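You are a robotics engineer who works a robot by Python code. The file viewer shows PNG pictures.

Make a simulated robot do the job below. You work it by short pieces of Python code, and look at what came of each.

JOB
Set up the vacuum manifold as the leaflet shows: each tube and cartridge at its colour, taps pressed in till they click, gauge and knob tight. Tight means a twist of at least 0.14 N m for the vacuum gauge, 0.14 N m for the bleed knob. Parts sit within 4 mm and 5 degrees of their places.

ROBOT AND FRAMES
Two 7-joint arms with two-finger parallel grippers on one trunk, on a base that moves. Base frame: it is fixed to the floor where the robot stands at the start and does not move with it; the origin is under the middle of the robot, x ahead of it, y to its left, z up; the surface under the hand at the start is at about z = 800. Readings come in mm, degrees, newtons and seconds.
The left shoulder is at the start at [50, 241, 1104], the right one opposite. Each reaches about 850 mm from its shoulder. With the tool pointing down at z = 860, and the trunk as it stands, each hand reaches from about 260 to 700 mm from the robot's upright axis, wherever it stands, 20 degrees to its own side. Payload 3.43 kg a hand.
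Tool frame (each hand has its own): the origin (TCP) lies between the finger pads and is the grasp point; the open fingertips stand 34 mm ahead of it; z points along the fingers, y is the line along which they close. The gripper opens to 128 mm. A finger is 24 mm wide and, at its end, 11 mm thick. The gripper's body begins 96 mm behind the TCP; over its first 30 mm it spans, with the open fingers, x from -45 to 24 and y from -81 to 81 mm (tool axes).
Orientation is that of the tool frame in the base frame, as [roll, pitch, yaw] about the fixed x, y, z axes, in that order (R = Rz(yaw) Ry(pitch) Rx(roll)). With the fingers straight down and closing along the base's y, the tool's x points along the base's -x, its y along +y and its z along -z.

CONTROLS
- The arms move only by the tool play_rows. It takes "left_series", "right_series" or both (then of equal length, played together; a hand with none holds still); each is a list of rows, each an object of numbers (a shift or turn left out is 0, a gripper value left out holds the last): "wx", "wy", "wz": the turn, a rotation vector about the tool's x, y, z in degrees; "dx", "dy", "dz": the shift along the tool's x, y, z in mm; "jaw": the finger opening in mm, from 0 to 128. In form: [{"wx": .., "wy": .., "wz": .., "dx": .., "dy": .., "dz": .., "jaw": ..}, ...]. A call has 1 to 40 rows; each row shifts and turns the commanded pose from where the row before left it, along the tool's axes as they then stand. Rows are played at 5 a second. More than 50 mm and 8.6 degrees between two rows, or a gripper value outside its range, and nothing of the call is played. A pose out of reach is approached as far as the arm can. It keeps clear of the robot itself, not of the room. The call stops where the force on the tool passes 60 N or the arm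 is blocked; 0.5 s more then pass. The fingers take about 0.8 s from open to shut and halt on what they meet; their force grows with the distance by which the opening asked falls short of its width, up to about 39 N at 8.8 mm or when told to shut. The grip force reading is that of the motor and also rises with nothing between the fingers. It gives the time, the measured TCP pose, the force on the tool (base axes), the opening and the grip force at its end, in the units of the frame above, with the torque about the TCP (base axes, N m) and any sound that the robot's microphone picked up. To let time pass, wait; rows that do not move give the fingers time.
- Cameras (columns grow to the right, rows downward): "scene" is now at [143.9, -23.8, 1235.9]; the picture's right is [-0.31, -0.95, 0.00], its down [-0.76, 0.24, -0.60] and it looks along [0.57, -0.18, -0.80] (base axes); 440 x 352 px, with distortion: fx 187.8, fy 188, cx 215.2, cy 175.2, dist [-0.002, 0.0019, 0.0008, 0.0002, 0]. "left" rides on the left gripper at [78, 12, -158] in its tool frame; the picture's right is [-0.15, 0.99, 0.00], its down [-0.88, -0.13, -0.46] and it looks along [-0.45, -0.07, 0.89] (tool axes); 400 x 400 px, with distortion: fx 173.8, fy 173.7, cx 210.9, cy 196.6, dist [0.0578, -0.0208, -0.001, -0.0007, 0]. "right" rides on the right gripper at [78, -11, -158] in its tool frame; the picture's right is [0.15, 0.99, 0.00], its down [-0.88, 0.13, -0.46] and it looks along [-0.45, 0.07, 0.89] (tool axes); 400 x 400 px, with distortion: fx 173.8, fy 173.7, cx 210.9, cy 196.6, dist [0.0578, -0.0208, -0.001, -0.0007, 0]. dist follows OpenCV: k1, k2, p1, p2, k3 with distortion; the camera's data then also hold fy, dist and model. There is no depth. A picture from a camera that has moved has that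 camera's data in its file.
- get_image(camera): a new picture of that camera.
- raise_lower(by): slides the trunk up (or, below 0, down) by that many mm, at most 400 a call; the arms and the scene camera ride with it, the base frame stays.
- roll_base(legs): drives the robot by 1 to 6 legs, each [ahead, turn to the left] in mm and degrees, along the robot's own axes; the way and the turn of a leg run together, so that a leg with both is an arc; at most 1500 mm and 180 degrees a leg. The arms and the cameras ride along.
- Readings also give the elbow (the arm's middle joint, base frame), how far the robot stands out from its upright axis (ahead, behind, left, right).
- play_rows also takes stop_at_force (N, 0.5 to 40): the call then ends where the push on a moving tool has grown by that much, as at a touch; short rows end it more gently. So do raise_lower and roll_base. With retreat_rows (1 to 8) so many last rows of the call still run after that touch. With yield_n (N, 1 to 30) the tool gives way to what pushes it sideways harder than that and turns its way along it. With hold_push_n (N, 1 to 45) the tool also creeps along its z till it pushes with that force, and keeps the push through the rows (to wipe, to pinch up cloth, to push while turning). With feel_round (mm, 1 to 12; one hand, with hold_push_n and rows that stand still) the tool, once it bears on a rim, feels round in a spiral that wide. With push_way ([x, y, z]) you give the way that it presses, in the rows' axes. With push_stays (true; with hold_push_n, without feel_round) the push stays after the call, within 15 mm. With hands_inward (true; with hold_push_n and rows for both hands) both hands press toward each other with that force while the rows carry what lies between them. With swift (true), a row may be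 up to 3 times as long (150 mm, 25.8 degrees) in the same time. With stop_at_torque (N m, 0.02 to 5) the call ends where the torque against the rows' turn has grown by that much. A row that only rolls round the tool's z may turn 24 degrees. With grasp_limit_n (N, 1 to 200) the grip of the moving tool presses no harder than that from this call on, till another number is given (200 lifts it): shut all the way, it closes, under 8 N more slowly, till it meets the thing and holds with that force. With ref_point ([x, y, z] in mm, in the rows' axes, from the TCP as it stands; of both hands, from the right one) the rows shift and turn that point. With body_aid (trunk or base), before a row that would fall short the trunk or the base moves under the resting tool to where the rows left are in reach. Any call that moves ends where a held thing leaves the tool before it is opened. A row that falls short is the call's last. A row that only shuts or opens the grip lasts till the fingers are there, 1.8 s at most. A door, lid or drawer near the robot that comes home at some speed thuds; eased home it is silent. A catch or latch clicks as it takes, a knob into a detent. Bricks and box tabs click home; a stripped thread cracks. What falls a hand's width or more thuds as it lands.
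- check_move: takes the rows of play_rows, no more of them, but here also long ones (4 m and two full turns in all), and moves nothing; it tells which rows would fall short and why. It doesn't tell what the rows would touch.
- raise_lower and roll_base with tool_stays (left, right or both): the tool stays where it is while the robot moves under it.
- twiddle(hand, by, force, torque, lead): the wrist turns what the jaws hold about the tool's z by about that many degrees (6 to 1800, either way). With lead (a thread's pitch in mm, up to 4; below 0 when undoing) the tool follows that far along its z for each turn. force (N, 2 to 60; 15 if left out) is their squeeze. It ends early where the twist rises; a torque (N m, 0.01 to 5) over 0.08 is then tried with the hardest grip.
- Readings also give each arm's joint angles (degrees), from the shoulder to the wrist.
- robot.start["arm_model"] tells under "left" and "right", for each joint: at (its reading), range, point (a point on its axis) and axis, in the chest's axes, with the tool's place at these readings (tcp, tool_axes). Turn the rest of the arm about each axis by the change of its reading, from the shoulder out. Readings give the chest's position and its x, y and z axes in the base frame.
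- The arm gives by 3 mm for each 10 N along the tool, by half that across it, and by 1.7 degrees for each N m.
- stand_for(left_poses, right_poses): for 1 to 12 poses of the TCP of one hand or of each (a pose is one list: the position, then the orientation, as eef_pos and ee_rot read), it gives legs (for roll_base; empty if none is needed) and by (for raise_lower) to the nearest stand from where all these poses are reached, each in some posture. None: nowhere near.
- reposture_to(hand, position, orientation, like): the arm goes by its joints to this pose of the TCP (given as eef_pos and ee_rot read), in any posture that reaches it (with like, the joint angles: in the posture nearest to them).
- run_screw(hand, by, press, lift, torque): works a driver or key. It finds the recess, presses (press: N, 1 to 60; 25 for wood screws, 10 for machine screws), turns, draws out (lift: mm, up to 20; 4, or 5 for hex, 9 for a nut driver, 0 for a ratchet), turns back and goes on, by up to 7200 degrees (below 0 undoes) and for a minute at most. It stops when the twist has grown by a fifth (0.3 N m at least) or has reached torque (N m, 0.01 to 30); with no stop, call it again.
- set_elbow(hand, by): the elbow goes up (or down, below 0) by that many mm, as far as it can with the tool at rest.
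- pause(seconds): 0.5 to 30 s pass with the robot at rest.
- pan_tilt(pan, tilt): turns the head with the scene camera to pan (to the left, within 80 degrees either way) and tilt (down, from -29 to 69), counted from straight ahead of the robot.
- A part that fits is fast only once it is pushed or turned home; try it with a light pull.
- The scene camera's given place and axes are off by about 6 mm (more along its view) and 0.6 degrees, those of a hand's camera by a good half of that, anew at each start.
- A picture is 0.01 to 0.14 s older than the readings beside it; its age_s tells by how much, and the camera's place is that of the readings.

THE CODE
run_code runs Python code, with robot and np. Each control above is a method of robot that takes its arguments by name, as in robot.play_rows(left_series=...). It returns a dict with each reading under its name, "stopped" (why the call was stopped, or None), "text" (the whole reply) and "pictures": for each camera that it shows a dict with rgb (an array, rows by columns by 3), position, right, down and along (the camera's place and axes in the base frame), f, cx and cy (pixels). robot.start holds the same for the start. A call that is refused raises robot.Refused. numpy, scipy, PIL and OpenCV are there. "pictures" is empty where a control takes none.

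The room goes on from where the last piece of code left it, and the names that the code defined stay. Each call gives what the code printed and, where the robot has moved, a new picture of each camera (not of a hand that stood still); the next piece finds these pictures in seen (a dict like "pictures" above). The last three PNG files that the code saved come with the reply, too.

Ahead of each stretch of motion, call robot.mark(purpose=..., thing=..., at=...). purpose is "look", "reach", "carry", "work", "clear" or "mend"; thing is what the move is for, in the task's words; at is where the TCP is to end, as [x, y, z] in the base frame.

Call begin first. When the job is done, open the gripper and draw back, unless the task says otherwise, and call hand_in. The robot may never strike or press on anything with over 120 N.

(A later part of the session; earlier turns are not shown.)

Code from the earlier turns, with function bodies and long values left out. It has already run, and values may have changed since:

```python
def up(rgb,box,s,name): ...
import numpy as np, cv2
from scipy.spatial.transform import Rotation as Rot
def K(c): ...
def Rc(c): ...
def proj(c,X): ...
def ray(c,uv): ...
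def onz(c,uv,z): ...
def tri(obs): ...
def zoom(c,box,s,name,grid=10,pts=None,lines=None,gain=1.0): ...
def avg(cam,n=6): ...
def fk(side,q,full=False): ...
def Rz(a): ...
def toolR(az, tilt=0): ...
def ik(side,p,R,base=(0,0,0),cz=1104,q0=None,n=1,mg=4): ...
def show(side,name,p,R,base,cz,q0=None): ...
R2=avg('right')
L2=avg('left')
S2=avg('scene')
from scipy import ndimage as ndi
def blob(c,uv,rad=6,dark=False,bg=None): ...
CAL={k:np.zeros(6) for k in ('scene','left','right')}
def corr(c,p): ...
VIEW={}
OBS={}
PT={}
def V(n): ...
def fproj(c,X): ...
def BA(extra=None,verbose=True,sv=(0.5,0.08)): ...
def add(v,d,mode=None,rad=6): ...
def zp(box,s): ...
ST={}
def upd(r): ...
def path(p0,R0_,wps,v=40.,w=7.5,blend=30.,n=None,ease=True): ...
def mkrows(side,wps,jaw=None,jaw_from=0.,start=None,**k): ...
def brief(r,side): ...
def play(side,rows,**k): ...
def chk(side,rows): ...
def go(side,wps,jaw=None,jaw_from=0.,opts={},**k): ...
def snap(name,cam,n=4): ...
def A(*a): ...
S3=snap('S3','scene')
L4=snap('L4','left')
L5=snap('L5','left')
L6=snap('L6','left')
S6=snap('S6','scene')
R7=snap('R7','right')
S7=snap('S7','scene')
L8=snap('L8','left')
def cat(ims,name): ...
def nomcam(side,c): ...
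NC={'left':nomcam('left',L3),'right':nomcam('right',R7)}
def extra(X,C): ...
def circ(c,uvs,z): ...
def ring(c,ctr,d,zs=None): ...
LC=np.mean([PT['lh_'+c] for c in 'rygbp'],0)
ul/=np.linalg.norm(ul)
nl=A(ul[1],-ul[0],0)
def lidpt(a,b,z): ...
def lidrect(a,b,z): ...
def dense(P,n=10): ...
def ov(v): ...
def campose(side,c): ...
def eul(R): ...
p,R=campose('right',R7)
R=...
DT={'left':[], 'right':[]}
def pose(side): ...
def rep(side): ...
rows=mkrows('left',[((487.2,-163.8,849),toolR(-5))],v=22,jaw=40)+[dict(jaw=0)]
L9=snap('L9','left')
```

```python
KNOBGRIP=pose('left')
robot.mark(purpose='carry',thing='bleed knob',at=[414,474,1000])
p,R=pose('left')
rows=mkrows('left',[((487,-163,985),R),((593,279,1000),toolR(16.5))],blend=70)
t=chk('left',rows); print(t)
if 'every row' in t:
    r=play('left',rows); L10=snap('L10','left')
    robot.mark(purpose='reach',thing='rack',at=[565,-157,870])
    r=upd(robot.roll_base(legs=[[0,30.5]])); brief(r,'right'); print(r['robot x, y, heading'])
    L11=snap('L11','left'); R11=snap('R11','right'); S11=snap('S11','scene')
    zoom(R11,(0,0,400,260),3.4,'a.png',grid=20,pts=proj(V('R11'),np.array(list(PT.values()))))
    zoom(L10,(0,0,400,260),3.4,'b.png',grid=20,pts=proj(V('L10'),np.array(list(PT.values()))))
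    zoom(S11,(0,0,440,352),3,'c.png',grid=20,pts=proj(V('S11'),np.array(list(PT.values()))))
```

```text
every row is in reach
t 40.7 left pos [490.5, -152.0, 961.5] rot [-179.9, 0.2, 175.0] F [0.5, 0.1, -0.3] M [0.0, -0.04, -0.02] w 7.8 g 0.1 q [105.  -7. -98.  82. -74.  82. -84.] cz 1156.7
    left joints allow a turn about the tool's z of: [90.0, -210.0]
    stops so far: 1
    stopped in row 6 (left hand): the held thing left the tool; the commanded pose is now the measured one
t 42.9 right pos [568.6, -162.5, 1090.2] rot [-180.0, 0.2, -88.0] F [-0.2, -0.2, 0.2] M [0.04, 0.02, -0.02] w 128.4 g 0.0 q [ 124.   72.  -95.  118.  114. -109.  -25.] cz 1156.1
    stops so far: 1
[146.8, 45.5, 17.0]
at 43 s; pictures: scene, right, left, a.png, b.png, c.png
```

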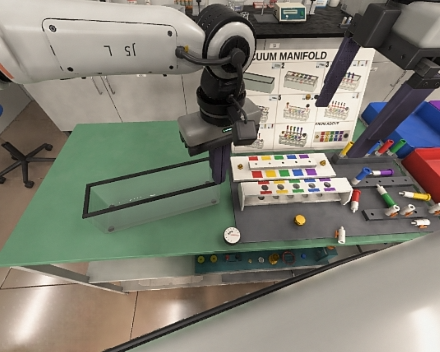

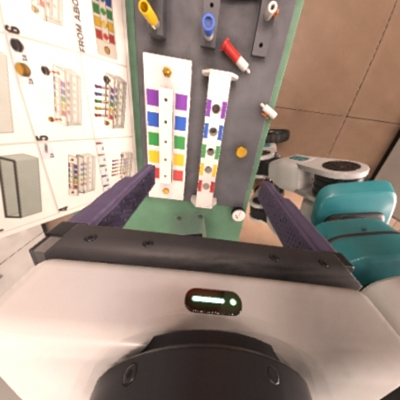

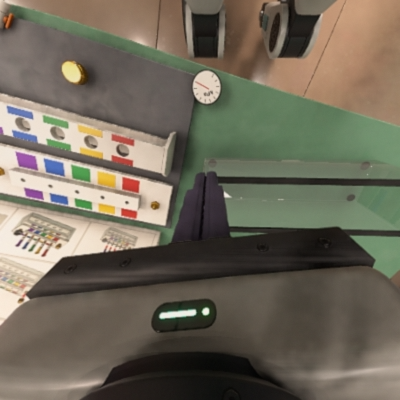

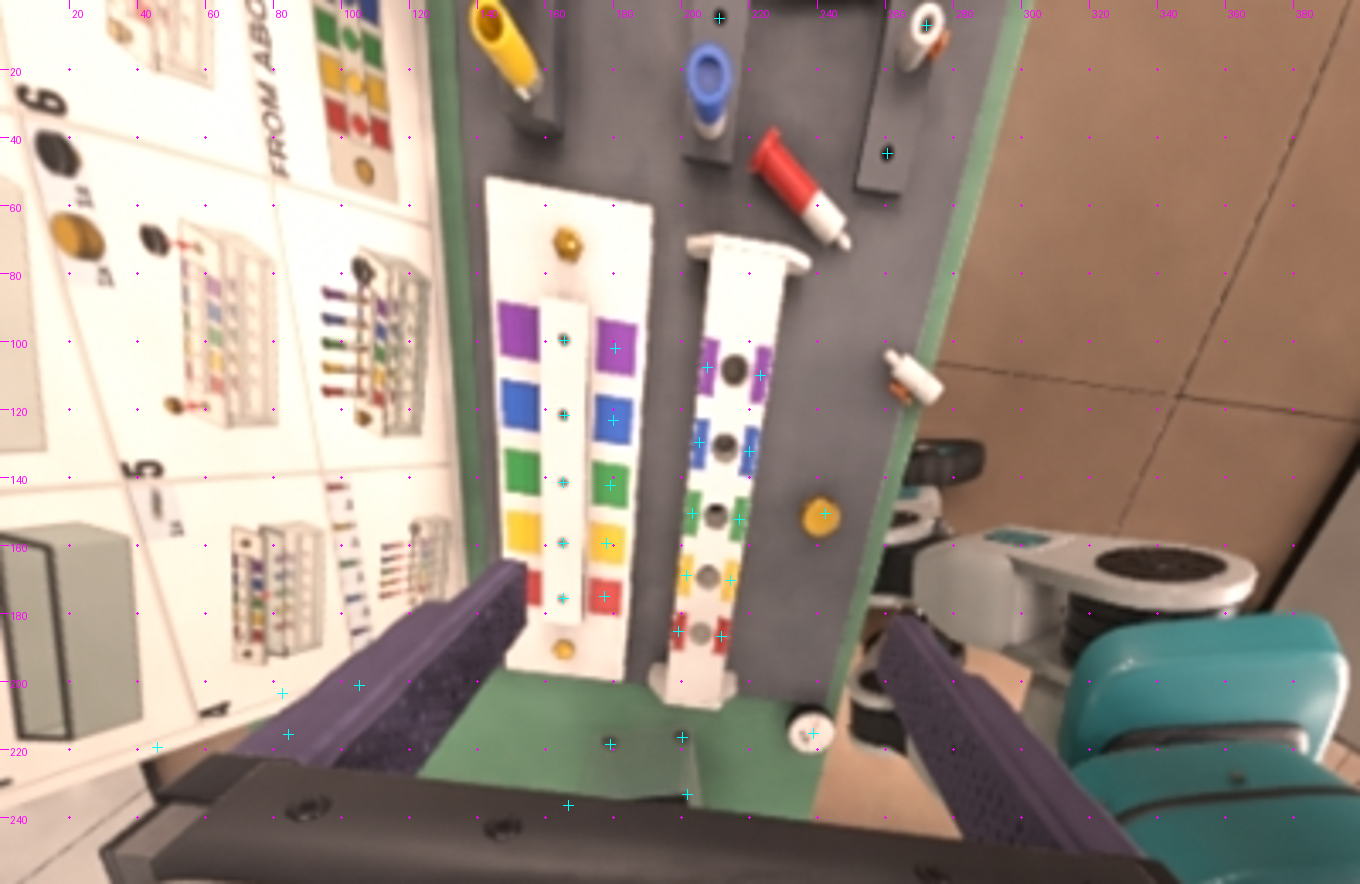

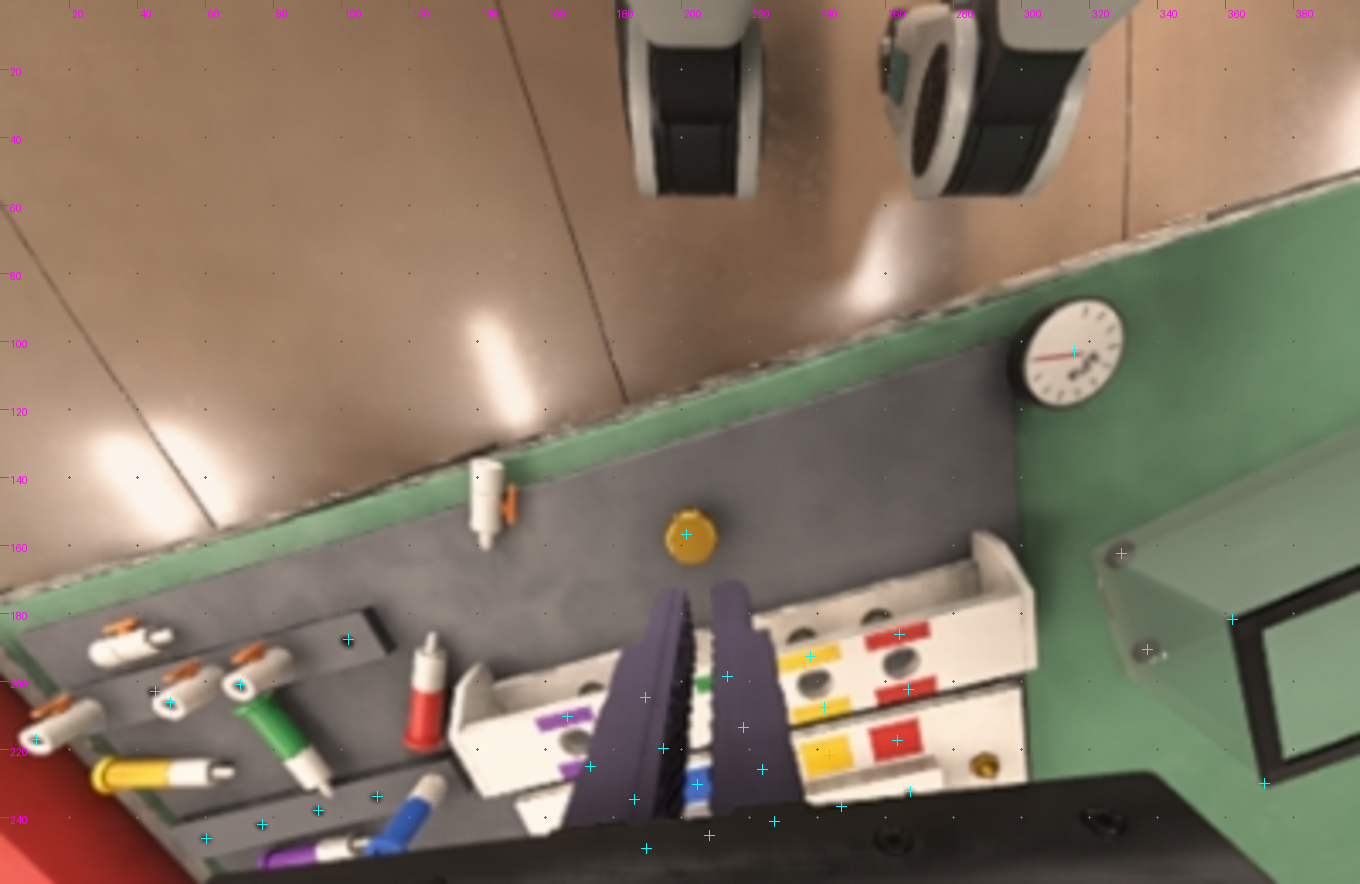

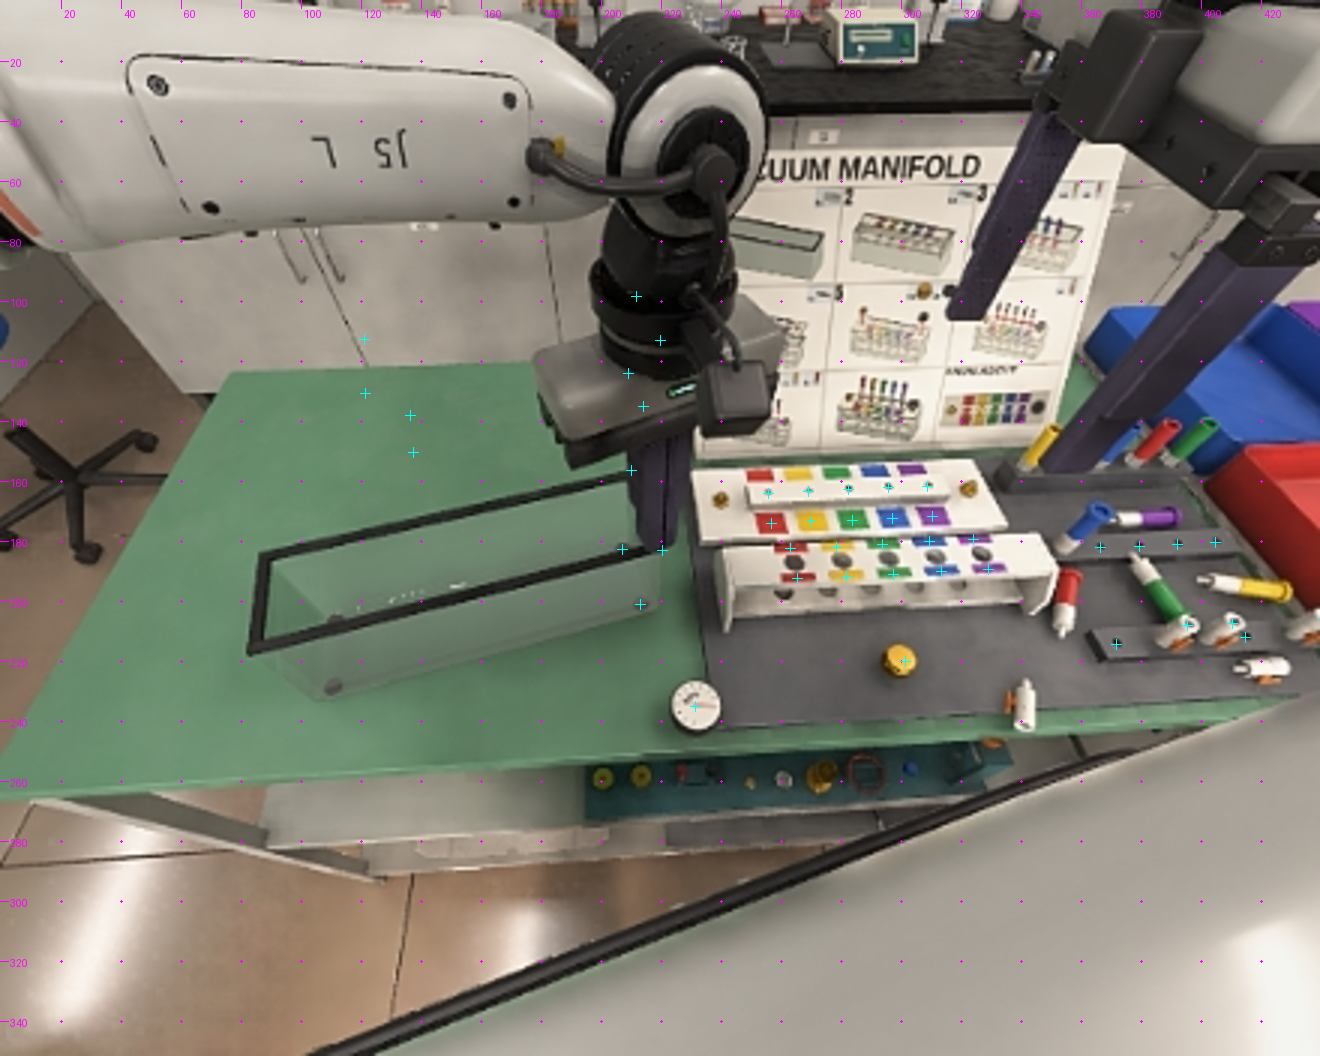

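```python
for v in ('S11','L11','R11','L10'): print(v,proj(V(v),PT['knob']))
def crop(v,P,rad,s,lines=None,gain=1.,grid=5,pts=None):
    u,w=proj(V(v),P)[0]; u=int(u);w=int(w); return zoom(VIEW[v][1],(u-rad,w-rad,u+rad,w+rad),s,'/tmp/t.png',grid=grid,lines=lines,gain=gain,pts=pts)
k=PT['knob']
cat([crop('S11',k,13,18),crop('L11',k,20,12),crop('R11',k,13,18)],'a.png')
cat([crop('L10',k,13,18),crop('S0',k,10,24),crop('L9',k,18,13,gain=1.5)],'b.png')
im=zoom(R11,(0,0,140,140),9,'/tmp/t.png',grid=0,gain=.9); im.rotate(-90).save('c.png')
```

```text
S11 [[301.18 219.98]]
L11 [[68.93 67.84]]
R11 [[242.42 150.65]]
L10 [[201.3  156.63]]
at 43 s; pictures: b.png, t.png, c.png
```

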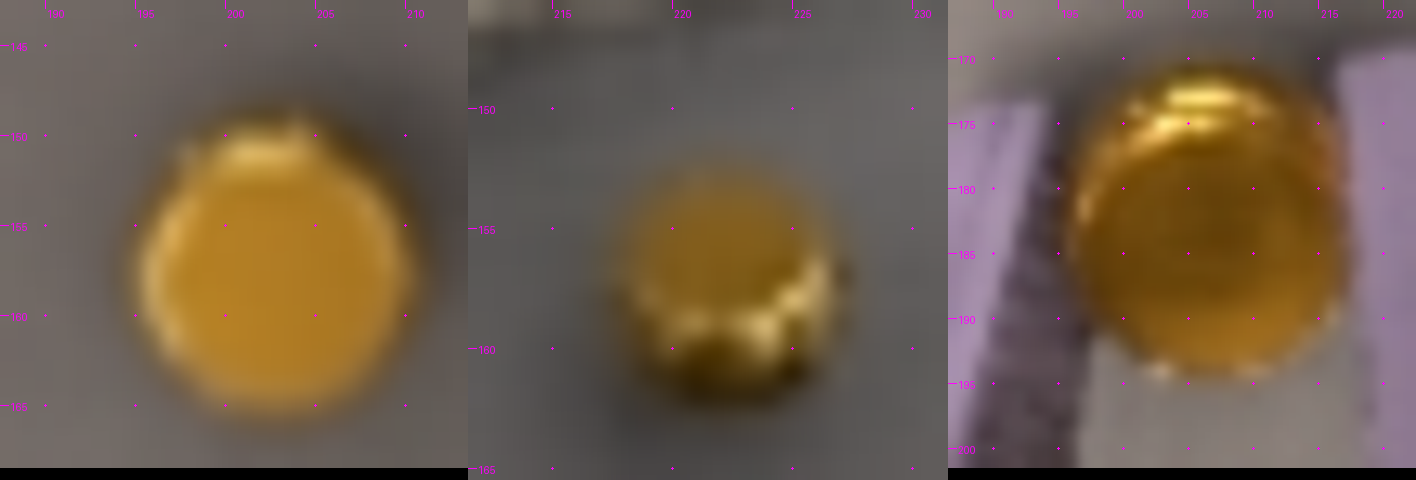

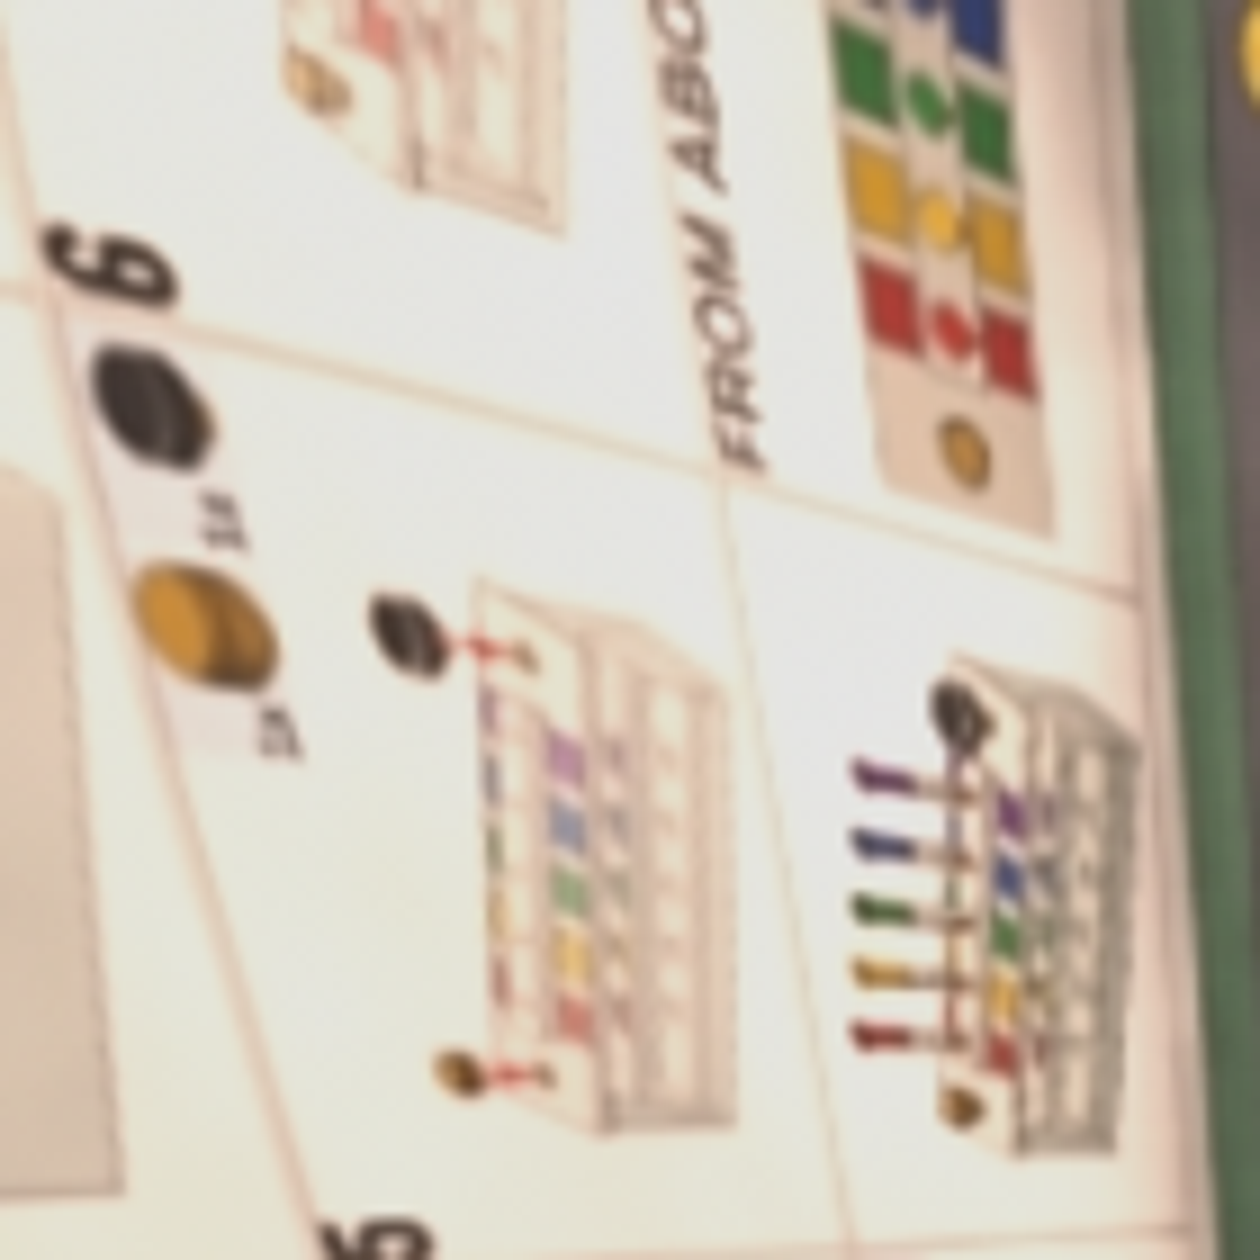

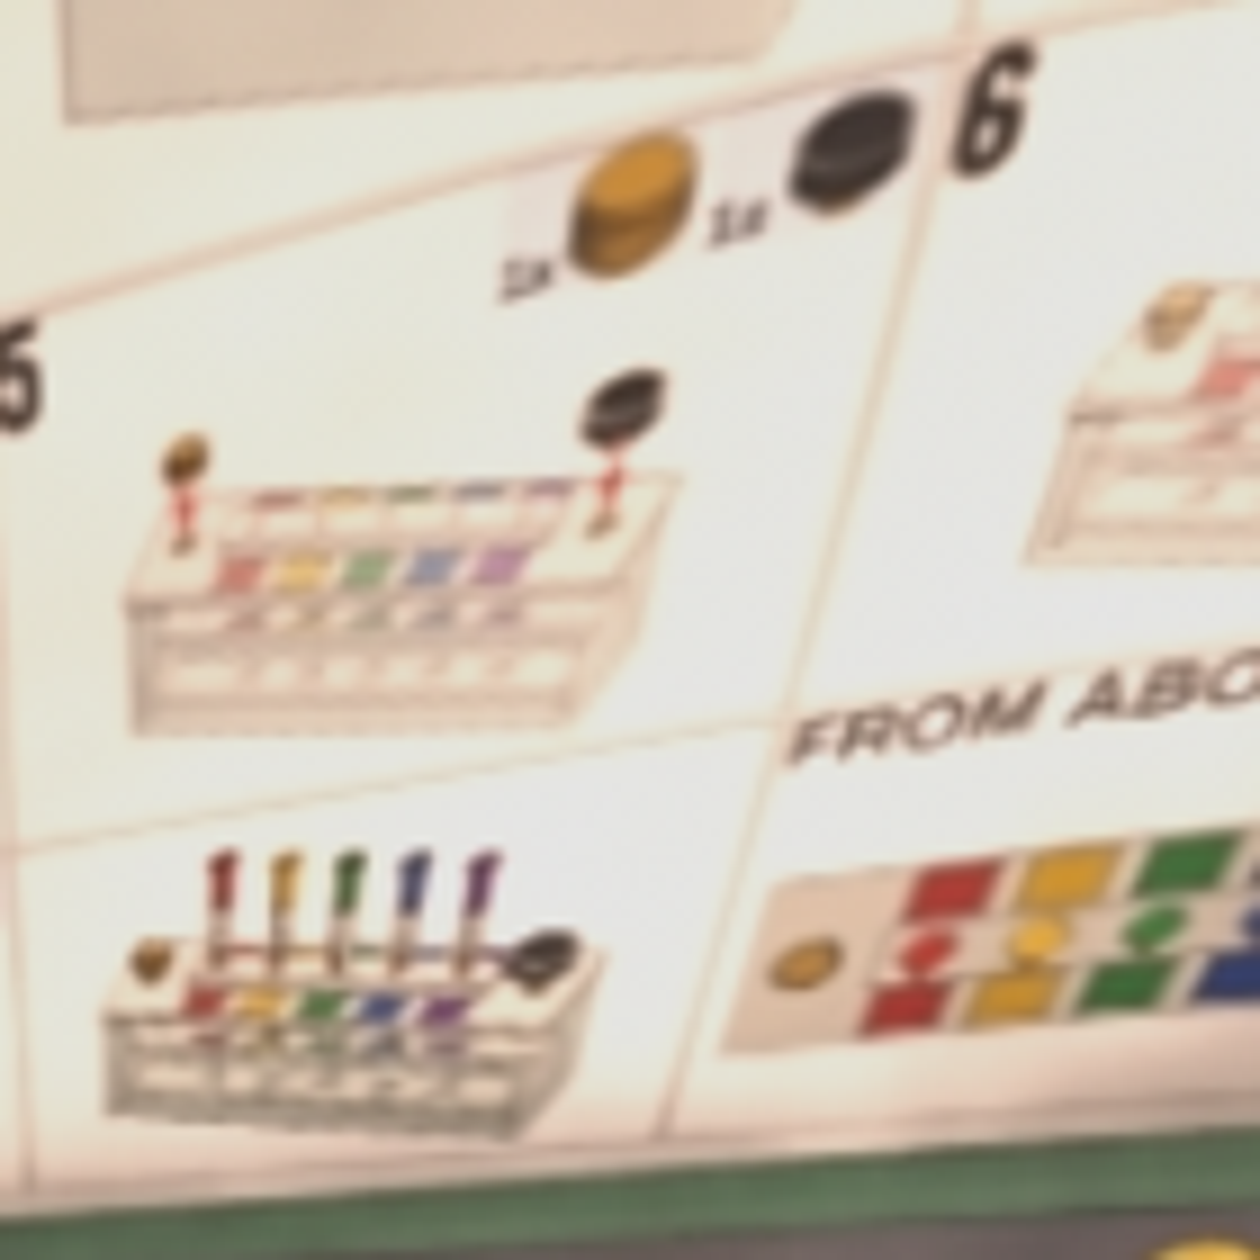

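```python
def crop(v,P,rad,s,lines=None,gain=1.,grid=5,pts=None):
    u,w=proj(V(v),P)[0]; u=int(u);w=int(w); return zoom(VIEW[v][1],(u-rad,w-rad,u+rad,w+rad),s,'/tmp/t.bmp',grid=grid,lines=lines,gain=gain,pts=pts)
def cblob(c,uv,rad=9):
    rgb=c['rgb'].astype(np.float32); s=6; u,v=uv; x0=int(round(u))-rad; y0=int(round(v))-rad; n=2*rad+1
    P=cv2.resize(cv2.getRectSubPix(rgb,(n,n),(x0+rad,y0+rad)),None,fx=s,fy=s,interpolation=cv2.INTER_CUBIC)
    cu,cv_=int((u+.5-x0)*s),int((v+.5-y0)*s); fg=P[cv_-4:cv_+5,cu-4:cu+5].reshape(-1,3).mean(0)
    ch=P-P.mean(2,keepdims=True); f=fg-fg.mean(); a=ch@f/(f@f); lab,_=ndi.label(a>.5); m=lab==lab[cv_,cu]; yy,xx=np.nonzero(m)
    return A((xx.mean()+.5)/s-.5+x0,(yy.mean()+.5)/s-.5+y0)
def auto(v,names,tol=1.3,rad=None):
    out=[]
    for p in names:
        uv=proj(V(v),PT[p])[0]
        b=cblob(VIEW[v][1],uv,rad or 13) if p[:2] in('lf','rf','rb','Lf','Lb','Rf','Rb') else blob(VIEW[v][1],uv,rad or 4,dark=True)
        if np.linalg.norm(b-uv)<tol: OBS[(v,p)]=b
        else: out.append((p,(b-uv).round(1)))
    print(v,'skipped',out)
C5='rygbp'
auto('R11',[a+c for a in('lf_','rf_','rb_','lh_') for c in C5]+['th0','t1','ch1'])
auto('S11',[a+c for a in('lf_','rf_','lh_') for c in C5]+['th0','ch1','ch2','ch3','ch4'],rad=None)
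auto('L11',[a+c for a in('lf_','rf_','rb_','lh_') for c in 'rygb'],rad=None)
auto('L10',['lf_r','lf_y','rf_r','rb_r','rf_p','th0','t1','t2','t4','ch1','ch2','ch3','ch4'])
k=PT['knob']
cat([crop('S11',k,13,18),crop('L11',k,20,12),crop('R11',k,13,18)],'a.png')
zoom(S11,(70,145,230,245),8,'b.png'); zoom(L11,(170,60,400,250),6,'c.png')
```

```text
R11 skipped []
S11 skipped []
L11 skipped []
L10 skipped []
at 43 s; pictures: a.png, b.png, c.png
```

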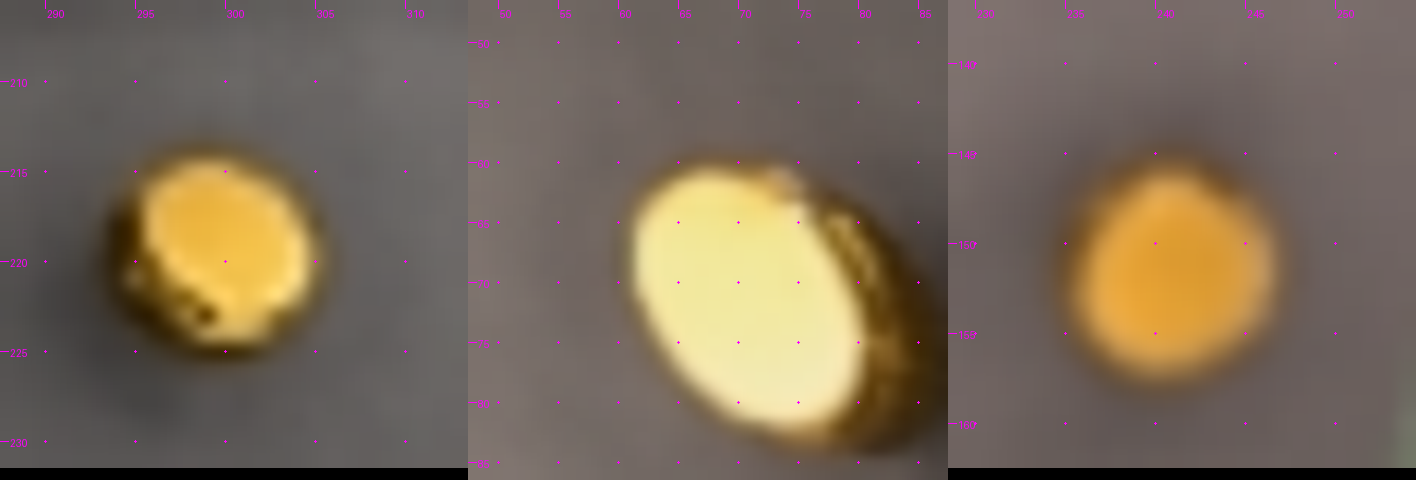

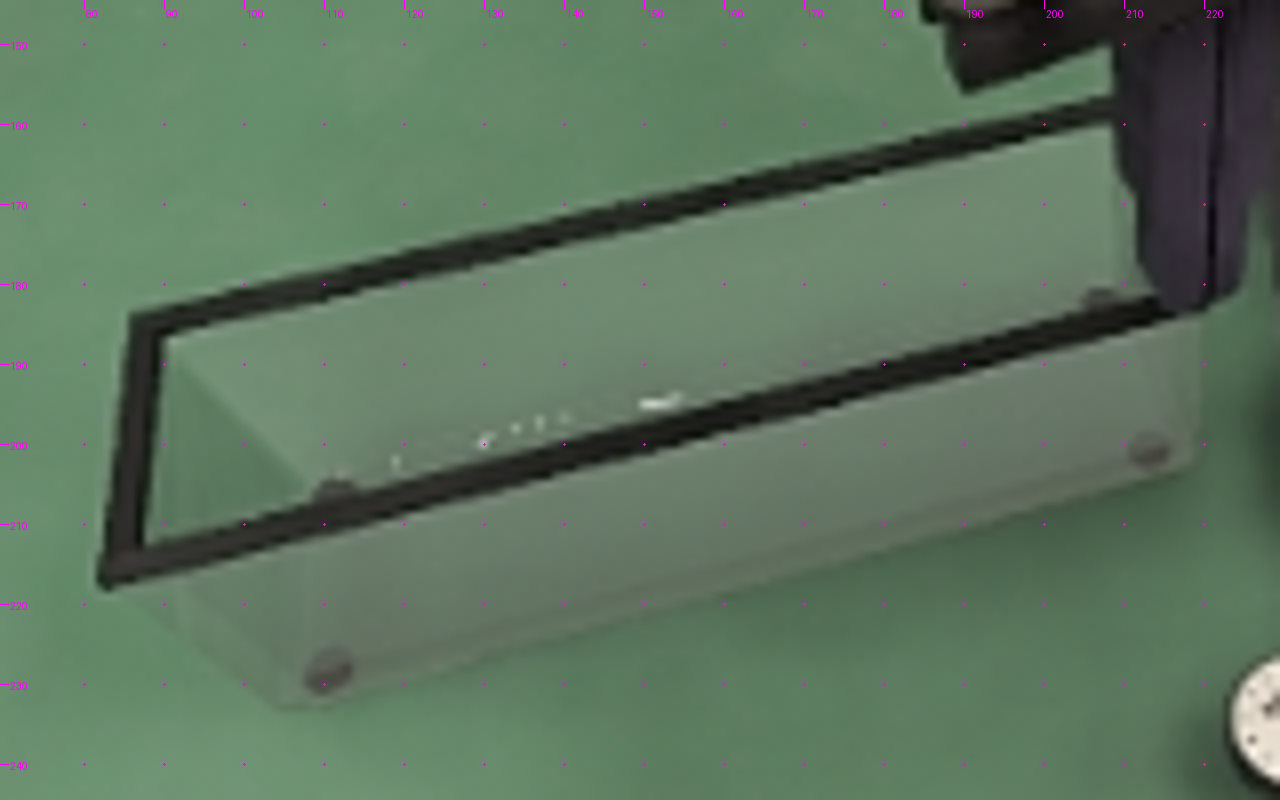

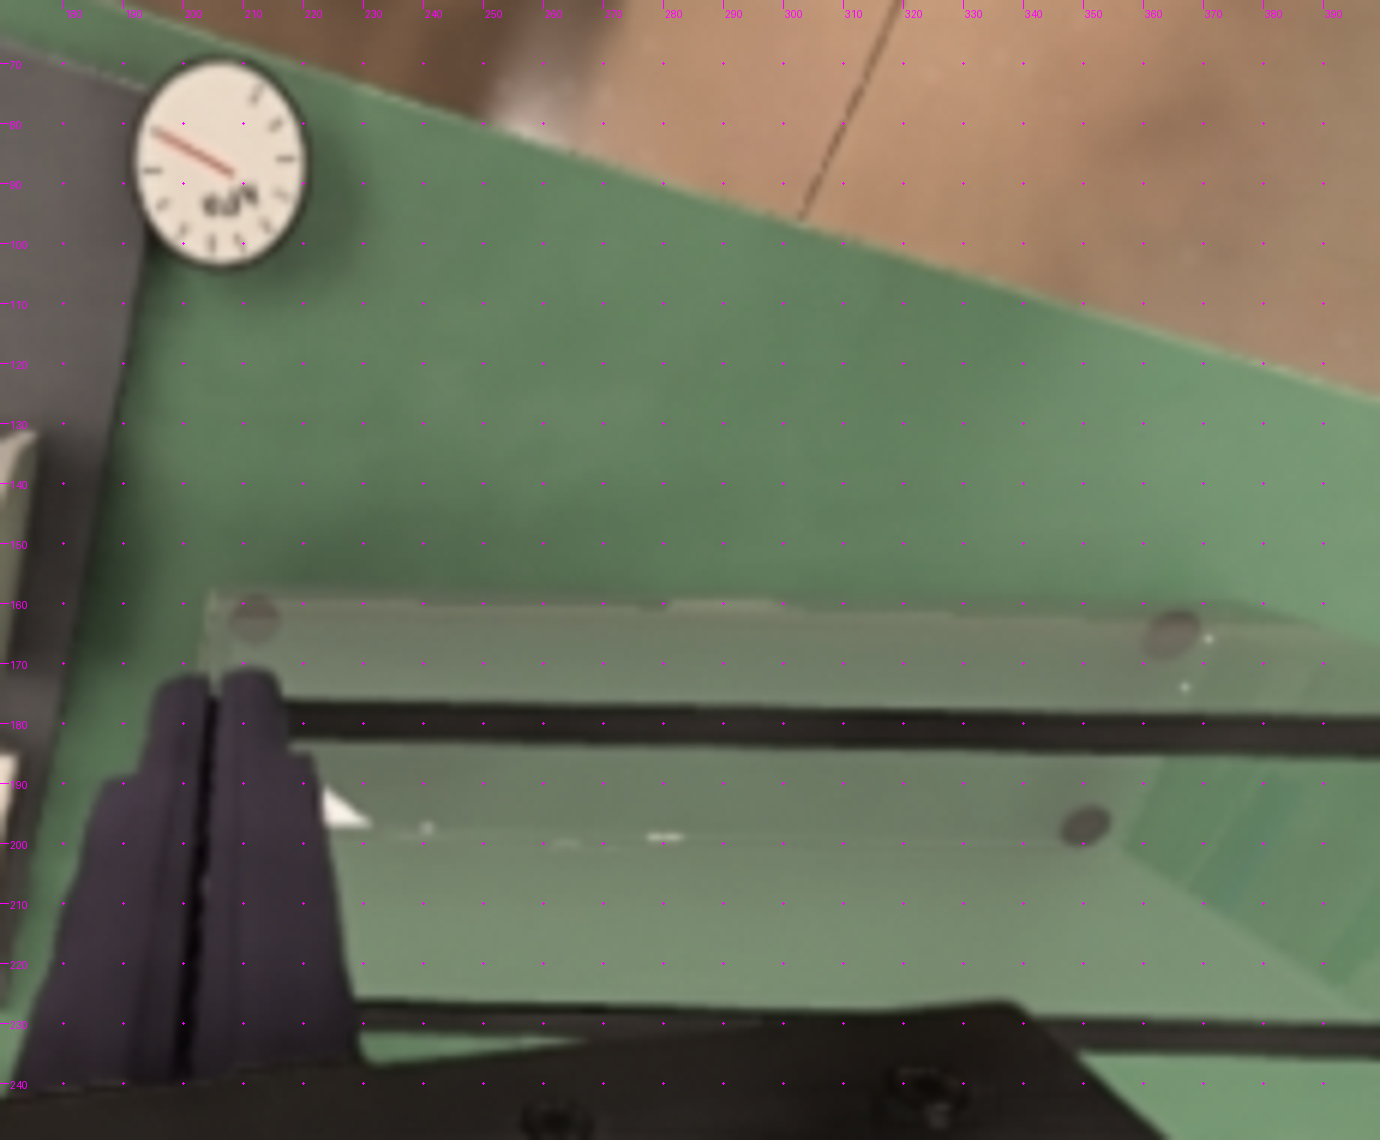

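```python
z=zp((70,145),8); add('S11',dict(K_BL=z(130,314),K_FL=z(95,592),g_FL=z(329,670),g_FR=z(1148,450)))
z=zp((170,60),6); add('L11',dict(g_FR=z(254,619),g_FL=z(1172,634),g_BL=z(1085,826),gauge=z(221,166)))
z=zp((0,0),3.4); add('L10',dict(g_FR=z(1121,554),g_BR=z(1146,650),K_FR=z(1228,619),K_BR=z(1263,786)))
add('S11',dict(knob2=(300.1,219.2))); add('L11',dict(knob2=(70.9,71.5))); add('R11',dict(knob2=(241.0,151.6))); add('L10',dict(knob2=(202.8,158.2)))
# the first tank place is gone: keep it only in the views it came from
BA(extra,sv=(0.25,0.04))
for k in sorted(PT):
    if k[0] in 'gK' or k[:2] in('rf','rb','kn'): print(k,PT[k],end='; ')
RC=np.mean([PT[a+c] for a in('rf_','rb_') for c in C5],0); ur=PT['rf_r']+PT['rb_r']-PT['rf_p']-PT['rb_p']; ur[2]=0; print('\nrack',RC,np.linalg.norm(ur)/8); ur/=np.linalg.norm(ur); nr=A(ur[1],-ur[0],0); print(np.degrees(np.arctan2(-ur[0],ur[1])))
def rect(C,u,a,b,z):
    n=A(u[1],-u[0],0); return dense(A(*[A(*(C+i*a*u+j*b*n)[:2],z) for i,j in((1,1),(1,-1),(-1,-1),(-1,1),(1,1))]))
def ov(v):
    c=V(v); return [proj(c,rect(RC,ur,145,20,RC[2])),proj(c,rect(RC,ur,145,36,RC[2]-15))]+[ring(c,RC+ur*41.8*i,16) for i in range(-2,3)]
zoom(R11,(170,55,260,220),8,'a.png',lines=ov('R11')); zoom(L8,(100,175,360,260),5.5,'b.png',lines=ov('L8')); zoom(L6,(125,0,205,50),14,'c.png',lines=ov('L6'))
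```

```text
scene [ 6.34  2.61 12.31  0.46 -0.17  0.35] sd [0.54 0.83 0.62 0.08 0.05 0.05]
left [ 4.21  0.75  1.23 -0.02 -0.31  0.36] sd [0.31 0.39 0.56 0.06 0.05 0.04]
right [ 2.29  0.96 -5.1  -0.15 -0.21  0.08] sd [0.47 0.43 0.63 0.07 0.07 0.06]
L0 19 rms 0.29 [ 0.01 -0.01  0.12 -0.02 -0.04  0.03] []
L10 18 rms 0.18 [ 0.28 -0.24 -0.21 -0.03 -0.01 -0.01] []
L11 21 rms 0.23 [ 0.22 -0.07  0.11 -0.    0.03 -0.05] []
L2 29 rms 0.34 [ 0.08  0.23  0.23  0.08 -0.01  0.  ] [('rf_b', 0.8), ('rb_b', 0.9)]
L3 6 rms 0.34 [-0.08  0.08 -0.14  0.01  0.    0.  ] []
L5 2 rms 0.10 [-0.13 -0.11 -0.13 -0.02  0.01  0.01] []
L6 5 rms 0.40 [ 0.22  0.   -0.36 -0.   -0.03 -0.01] []
L8 10 rms 0.28 [-0.34  0.06  0.38  0.    0.02  0.03] []
R0 17 rms 0.32 [ 0.39 -0.12 -0.08 -0.02 -0.09 -0.01] [('rf_b', 0.9)]
R11 24 rms 0.16 [ 0.02 -0.02  0.08 -0.   -0.01  0.  ] []
R2 25 rms 0.36 [-0.26 -0.05  0.01 -0.01  0.05  0.01] [('lf_p', 0.8), ('rf_r', 0.9), ('rb_p', 0.8)]
R7 17 rms 0.11 [-0.12  0.13 -0.07  0.03  0.03  0.  ] []
S0 29 rms 0.35 [ 0.1  -0.06 -0.04 -0.02 -0.02 -0.01] [('rf_p', 1.2)]
S11 23 rms 0.19 [-0.07  0.12 -0.    0.03  0.03 -0.02] []
S2 29 rms 0.32 [ 0.    0.02  0.04  0.01 -0.01  0.05] [('rf_r', 1.0)]
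S7 8 rms 0.25 [-0.   -0.08  0.01 -0.02 -0.   -0.01] []
K_BR [638.24  68.76 900.04]; K_FR [550.85  43.1  899.27]; g_BL [541.78 348.33 798.77]; g_BR [621.08  79.99 798.71]; g_FL [477.97 330.16 798.83]; g_FR [557.69  61.16 798.75]; gauge [449.36  17.5  826.61]; knob [ 487.36 -163.88  824.31]; knob2 [ 490.06 -161.37  823.66]; rb_b [ 583.38 -198.34  863.5 ]; rb_g [ 580.86 -156.02  863.62]; rb_p [ 585.67 -239.72  863.77]; rb_r [576.84 -72.22 863.72]; rb_y [ 578.57 -113.87  863.53]; rf_b [ 552.73 -199.37  863.51]; rf_g [ 550.54 -157.52  863.52]; rf_p [ 554.68 -241.3   863.68]; rf_r [546.69 -73.67 863.39]; rf_y [ 548.7  -115.74  863.47]; 
rack [ 565.87 -156.78  863.57] 41.9424279062545
2.872791038126323
at 43 s; pictures: a.png, b.png, c.png
```

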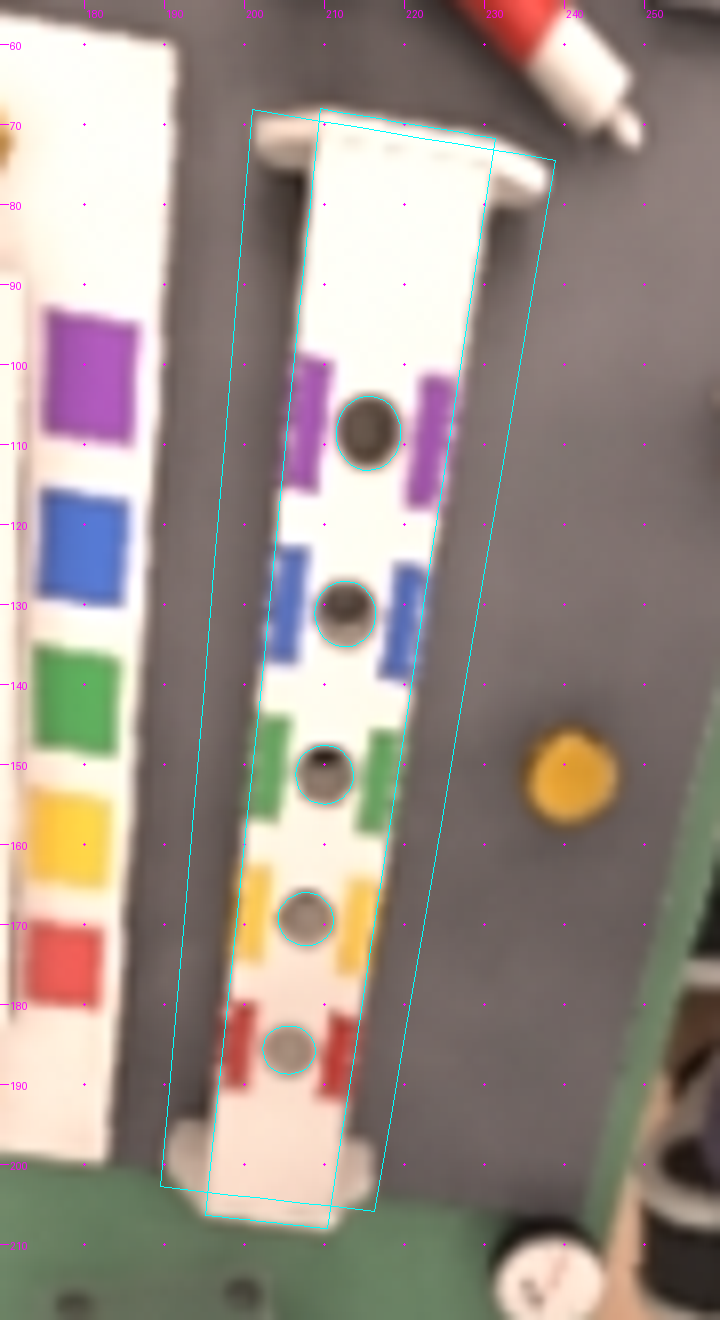

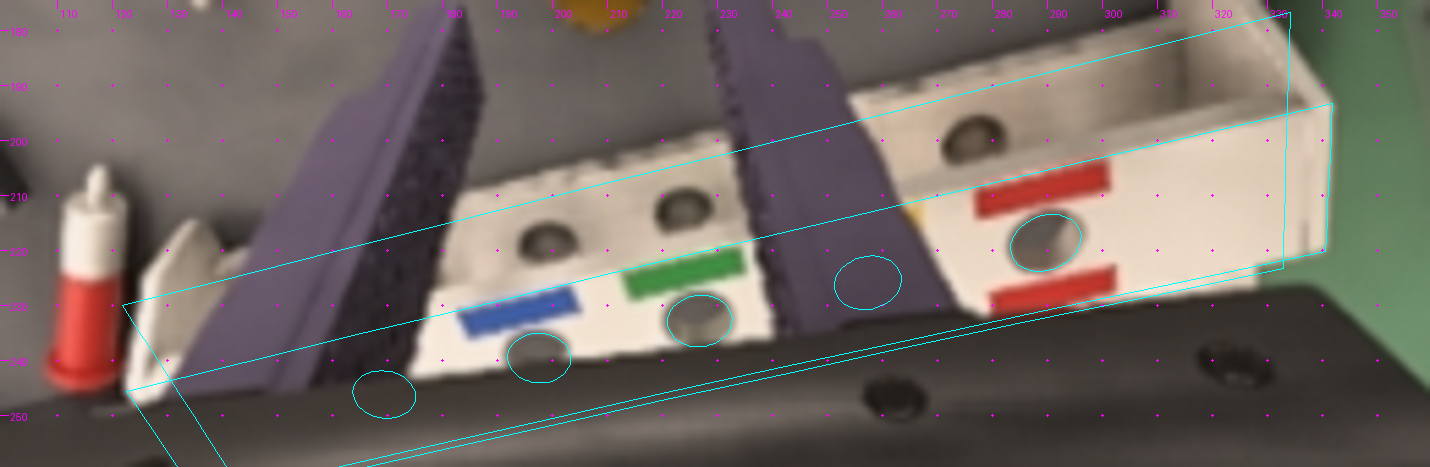

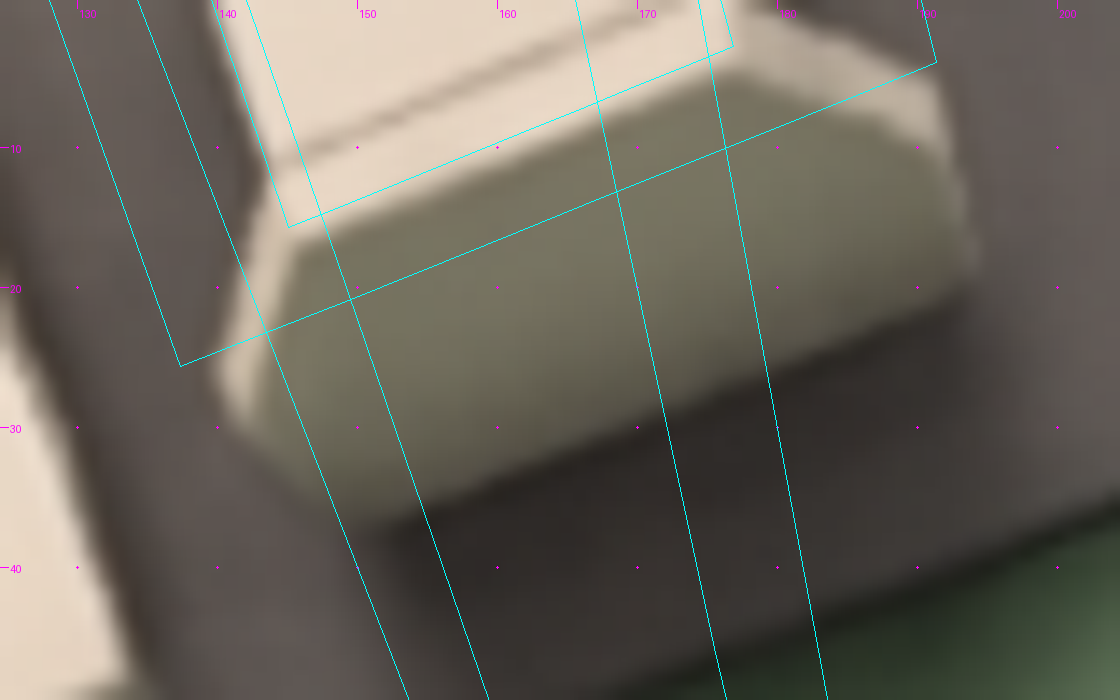

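```python
def onplane(c,uv,p0,n):
    d=ray(c,uv); n=np.array(n,float); t=((np.array(p0,float)-c['position'])@n)/(d@n); r=c['position']+d*t[:,None]; return r[0] if len(r)==1 else r
def TC(side): return corr(NC[side],CAL[side])
print(onplane(TC('left'),[(216.3,169.6),(226,169.3),(229,183),(234.5,183.3),(243.5,212),(194.3,173),(187,174),(180,190.5),(176,191.5),(162,219)],(12,0,0),(1,0,0)))
VIEW['L9']=('left',L9); print(onz(V('L9'),(206.7,184.7),824), onplane(TC('left'),(206.7,184.7),(0,0,0),(1,0,0)))
z=zp((70,145),8); print('inner S11',onz(V('S11'),[z(166,338),z(145,546)],900))
z=zp((0,0),3.4); print('inner L6',onz(V('L6'),[z(598,250),z(437,367)],900),'outer',onz(V('L6'),[z(603,205),z(399,355)],900))
print('outer L',onz(V('S11'),[OBS[('S11','K_BL')],OBS[('S11','K_FL')]],900))
TK=np.mean([PT[k] for k in('g_BL','g_BR','g_FL','g_FR')],0); ut=PT['g_BL']+PT['g_FL']-PT['g_BR']-PT['g_FR']; ut[2]=0; ut/=np.linalg.norm(ut); nt=A(ut[1],-ut[0],0); AZ=np.degrees(np.arctan2(-ut[0],ut[1])); print(TK,AZ)
def tl(P): 
    P=np.atleast_2d(P)-A(TK[0],TK[1],0); return np.c_[P@ut,P@nt,P[:,2]]
print(tl(onz(V('L6'),[z(598,250),z(437,367),z(603,205),z(399,355)],900)))
z=zp((70,145),8); print(tl(onz(V('S11'),[z(166,338),z(145,546),z(130,314),z(95,592)],900)))
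z=zp((170,60),6); print(tl(onz(V('L11'),[z(700,708),z(700,746),z(500,1003),z(500,1038)],900)))
```

```text
[[ 12.    13.08  35.91]
 [ 12.    24.04  32.31]
 [ 12.    23.68  -7.7 ]
 [ 12.    28.5  -10.04]
 [ 12.    28.46 -59.16]
 [ 12.   -12.6   34.36]
 [ 12.   -21.16  34.26]
 [ 12.   -22.32 -10.39]
 [ 12.   -25.91 -11.51]
 [ 12.   -27.86 -55.7 ]]
[ 488.13 -162.59  824.  ] [ 0.    0.28 23.68]
inner S11 [[542.38 354.03 900.  ]
 [475.22 333.95 900.  ]]
inner L6 [[556.61  54.53 900.  ]
 [626.1   75.08 900.  ]] outer [[551.07  43.5  900.  ]
 [637.82  68.64 900.  ]]
outer L [[551.09 368.13 900.  ]
 [462.06 342.01 900.  ]]
[549.63 204.91 798.77] 16.48560999271831
[[-146.18  -35.98  900.  ]
 [-146.2    36.49  900.  ]
 [-155.18  -44.43  900.  ]
 [-155.7    45.89  900.  ]]
[[145.04  35.36 900.  ]
 [144.85 -34.74 900.  ]
 [156.1   47.71 900.  ]
 [156.31 -45.06 900.  ]]
[[-42.87 -45.09 900.  ]
 [-40.84 -36.03 900.  ]
 [-76.01  36.48 900.  ]
 [-74.55  47.77 900.  ]]
at 43 s; pictures: none, as the robot has not moved
```

```python
def T3(a,b,z): return A(*(TK+a*ut+b*nt)[:2],z)
LPARK=(T3(222,-25,918),toolR(112,-68))
lrows=mkrows('left',[(T3(-90,-30,1005),toolR(40)),(T3(215,-25,995),toolR(100,-30)),LPARK],jaw=128,jaw_from=.25,blend=50)
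rrows=mkrows('right',[((565.9,-156.8,930),toolR(92.9)),((565.9,-156.8,885.5),toolR(92.9))],jaw=58,n=len(lrows))
print(len(lrows)); print(robot.check_move(left_series=lrows,right_series=rrows)['text'])
for q,Q,s in path(*pose('left'),[(T3(-90,-30,1005),toolR(40)),(T3(215,-25,995),toolR(100,-30)),LPARK],blend=50):
    tips=[q+Q@A(a,b,34) for a in(-12,12) for b in(-75,75)]; t=tl(np.array(tips)); print(t[:,0].min().round(),t[:,2].min().round(),end=' | ')
```

```text
19
every row is in reach
-214.0 935.0 | -192.0 951.0 | -160.0 966.0 | -128.0 967.0 | -94.0 964.0 | -59.0 962.0 | -24.0 960.0 | 12.0 958.0 | 49.0 958.0 | 87.0 958.0 | 125.0 958.0 | 158.0 957.0 | 177.0 950.0 | 182.0 939.0 | 184.0 927.0 | 183.0 916.0 | 181.0 905.0 | 179.0 897.0 | 179.0 894.0 |
at 43 s; pictures: scene
```

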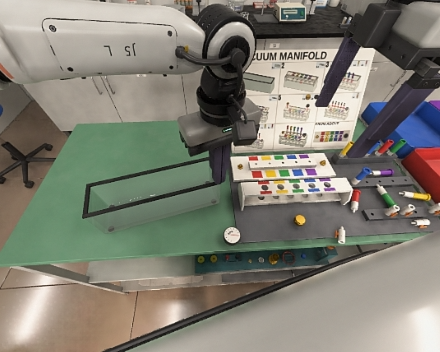

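```python
robot.mark(purpose='reach',thing='rack',at=[566,-157,886])
r=upd(robot.play_rows(left_series=lrows,right_series=rrows)); brief(r,'left'); brief(r,'right'); rep('right')
L12=snap('L12','left'); R12=snap('R12','right'); S12=snap('S12','scene')
def ovt(v):
    c=V(v); return [proj(c,rect(TK,ut,156,46,900)),proj(c,rect(TK,ut,146,36,900))]
zoom(L12,(100,0,320,240),5,'a.png',lines=ovt('L12')); zoom(R12,(100,0,320,240),5,'b.png',lines=ov('R12')); zoom(S12,(60,130,240,250),7,'c.png',lines=ovt('S12'))
```

```text
t 47.8 left pos [465.1, 410.6, 915.5] rot [-179.7, -68.1, -68.3] F [-0.7, -0.9, 0.3] M [-0.02, -0.01, 0.02] w 128.2 g 0.1 q [  74.   78.  -99.   96.  -19.   60. -106.] cz 1156.9
    left joints allow a turn about the tool's z of: [70.0, -290.0]
    right joints allow a turn about the tool's z of: [190.0, -140.0]
    stops so far: 1
t 47.8 right pos [565.2, -156.9, 885.3] rot [179.9, 0.1, -86.9] F [0.6, 0.3, 1.5] M [-0.04, 0.0, -0.02] w 57.9 g 0.1 q [ 102.   77. -110.  128.   86.  -81.  -25.] cz 1156.9
    left joints allow a turn about the tool's z of: [70.0, -290.0]
    right joints allow a turn about the tool's z of: [190.0, -140.0]
    stops so far: 1
   cam-pose [ 565.28 -157.3   884.7 ] [179.95   0.22 -87.08]
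at 48 s; pictures: scene, right, left, a.png, b.png, c.png
```

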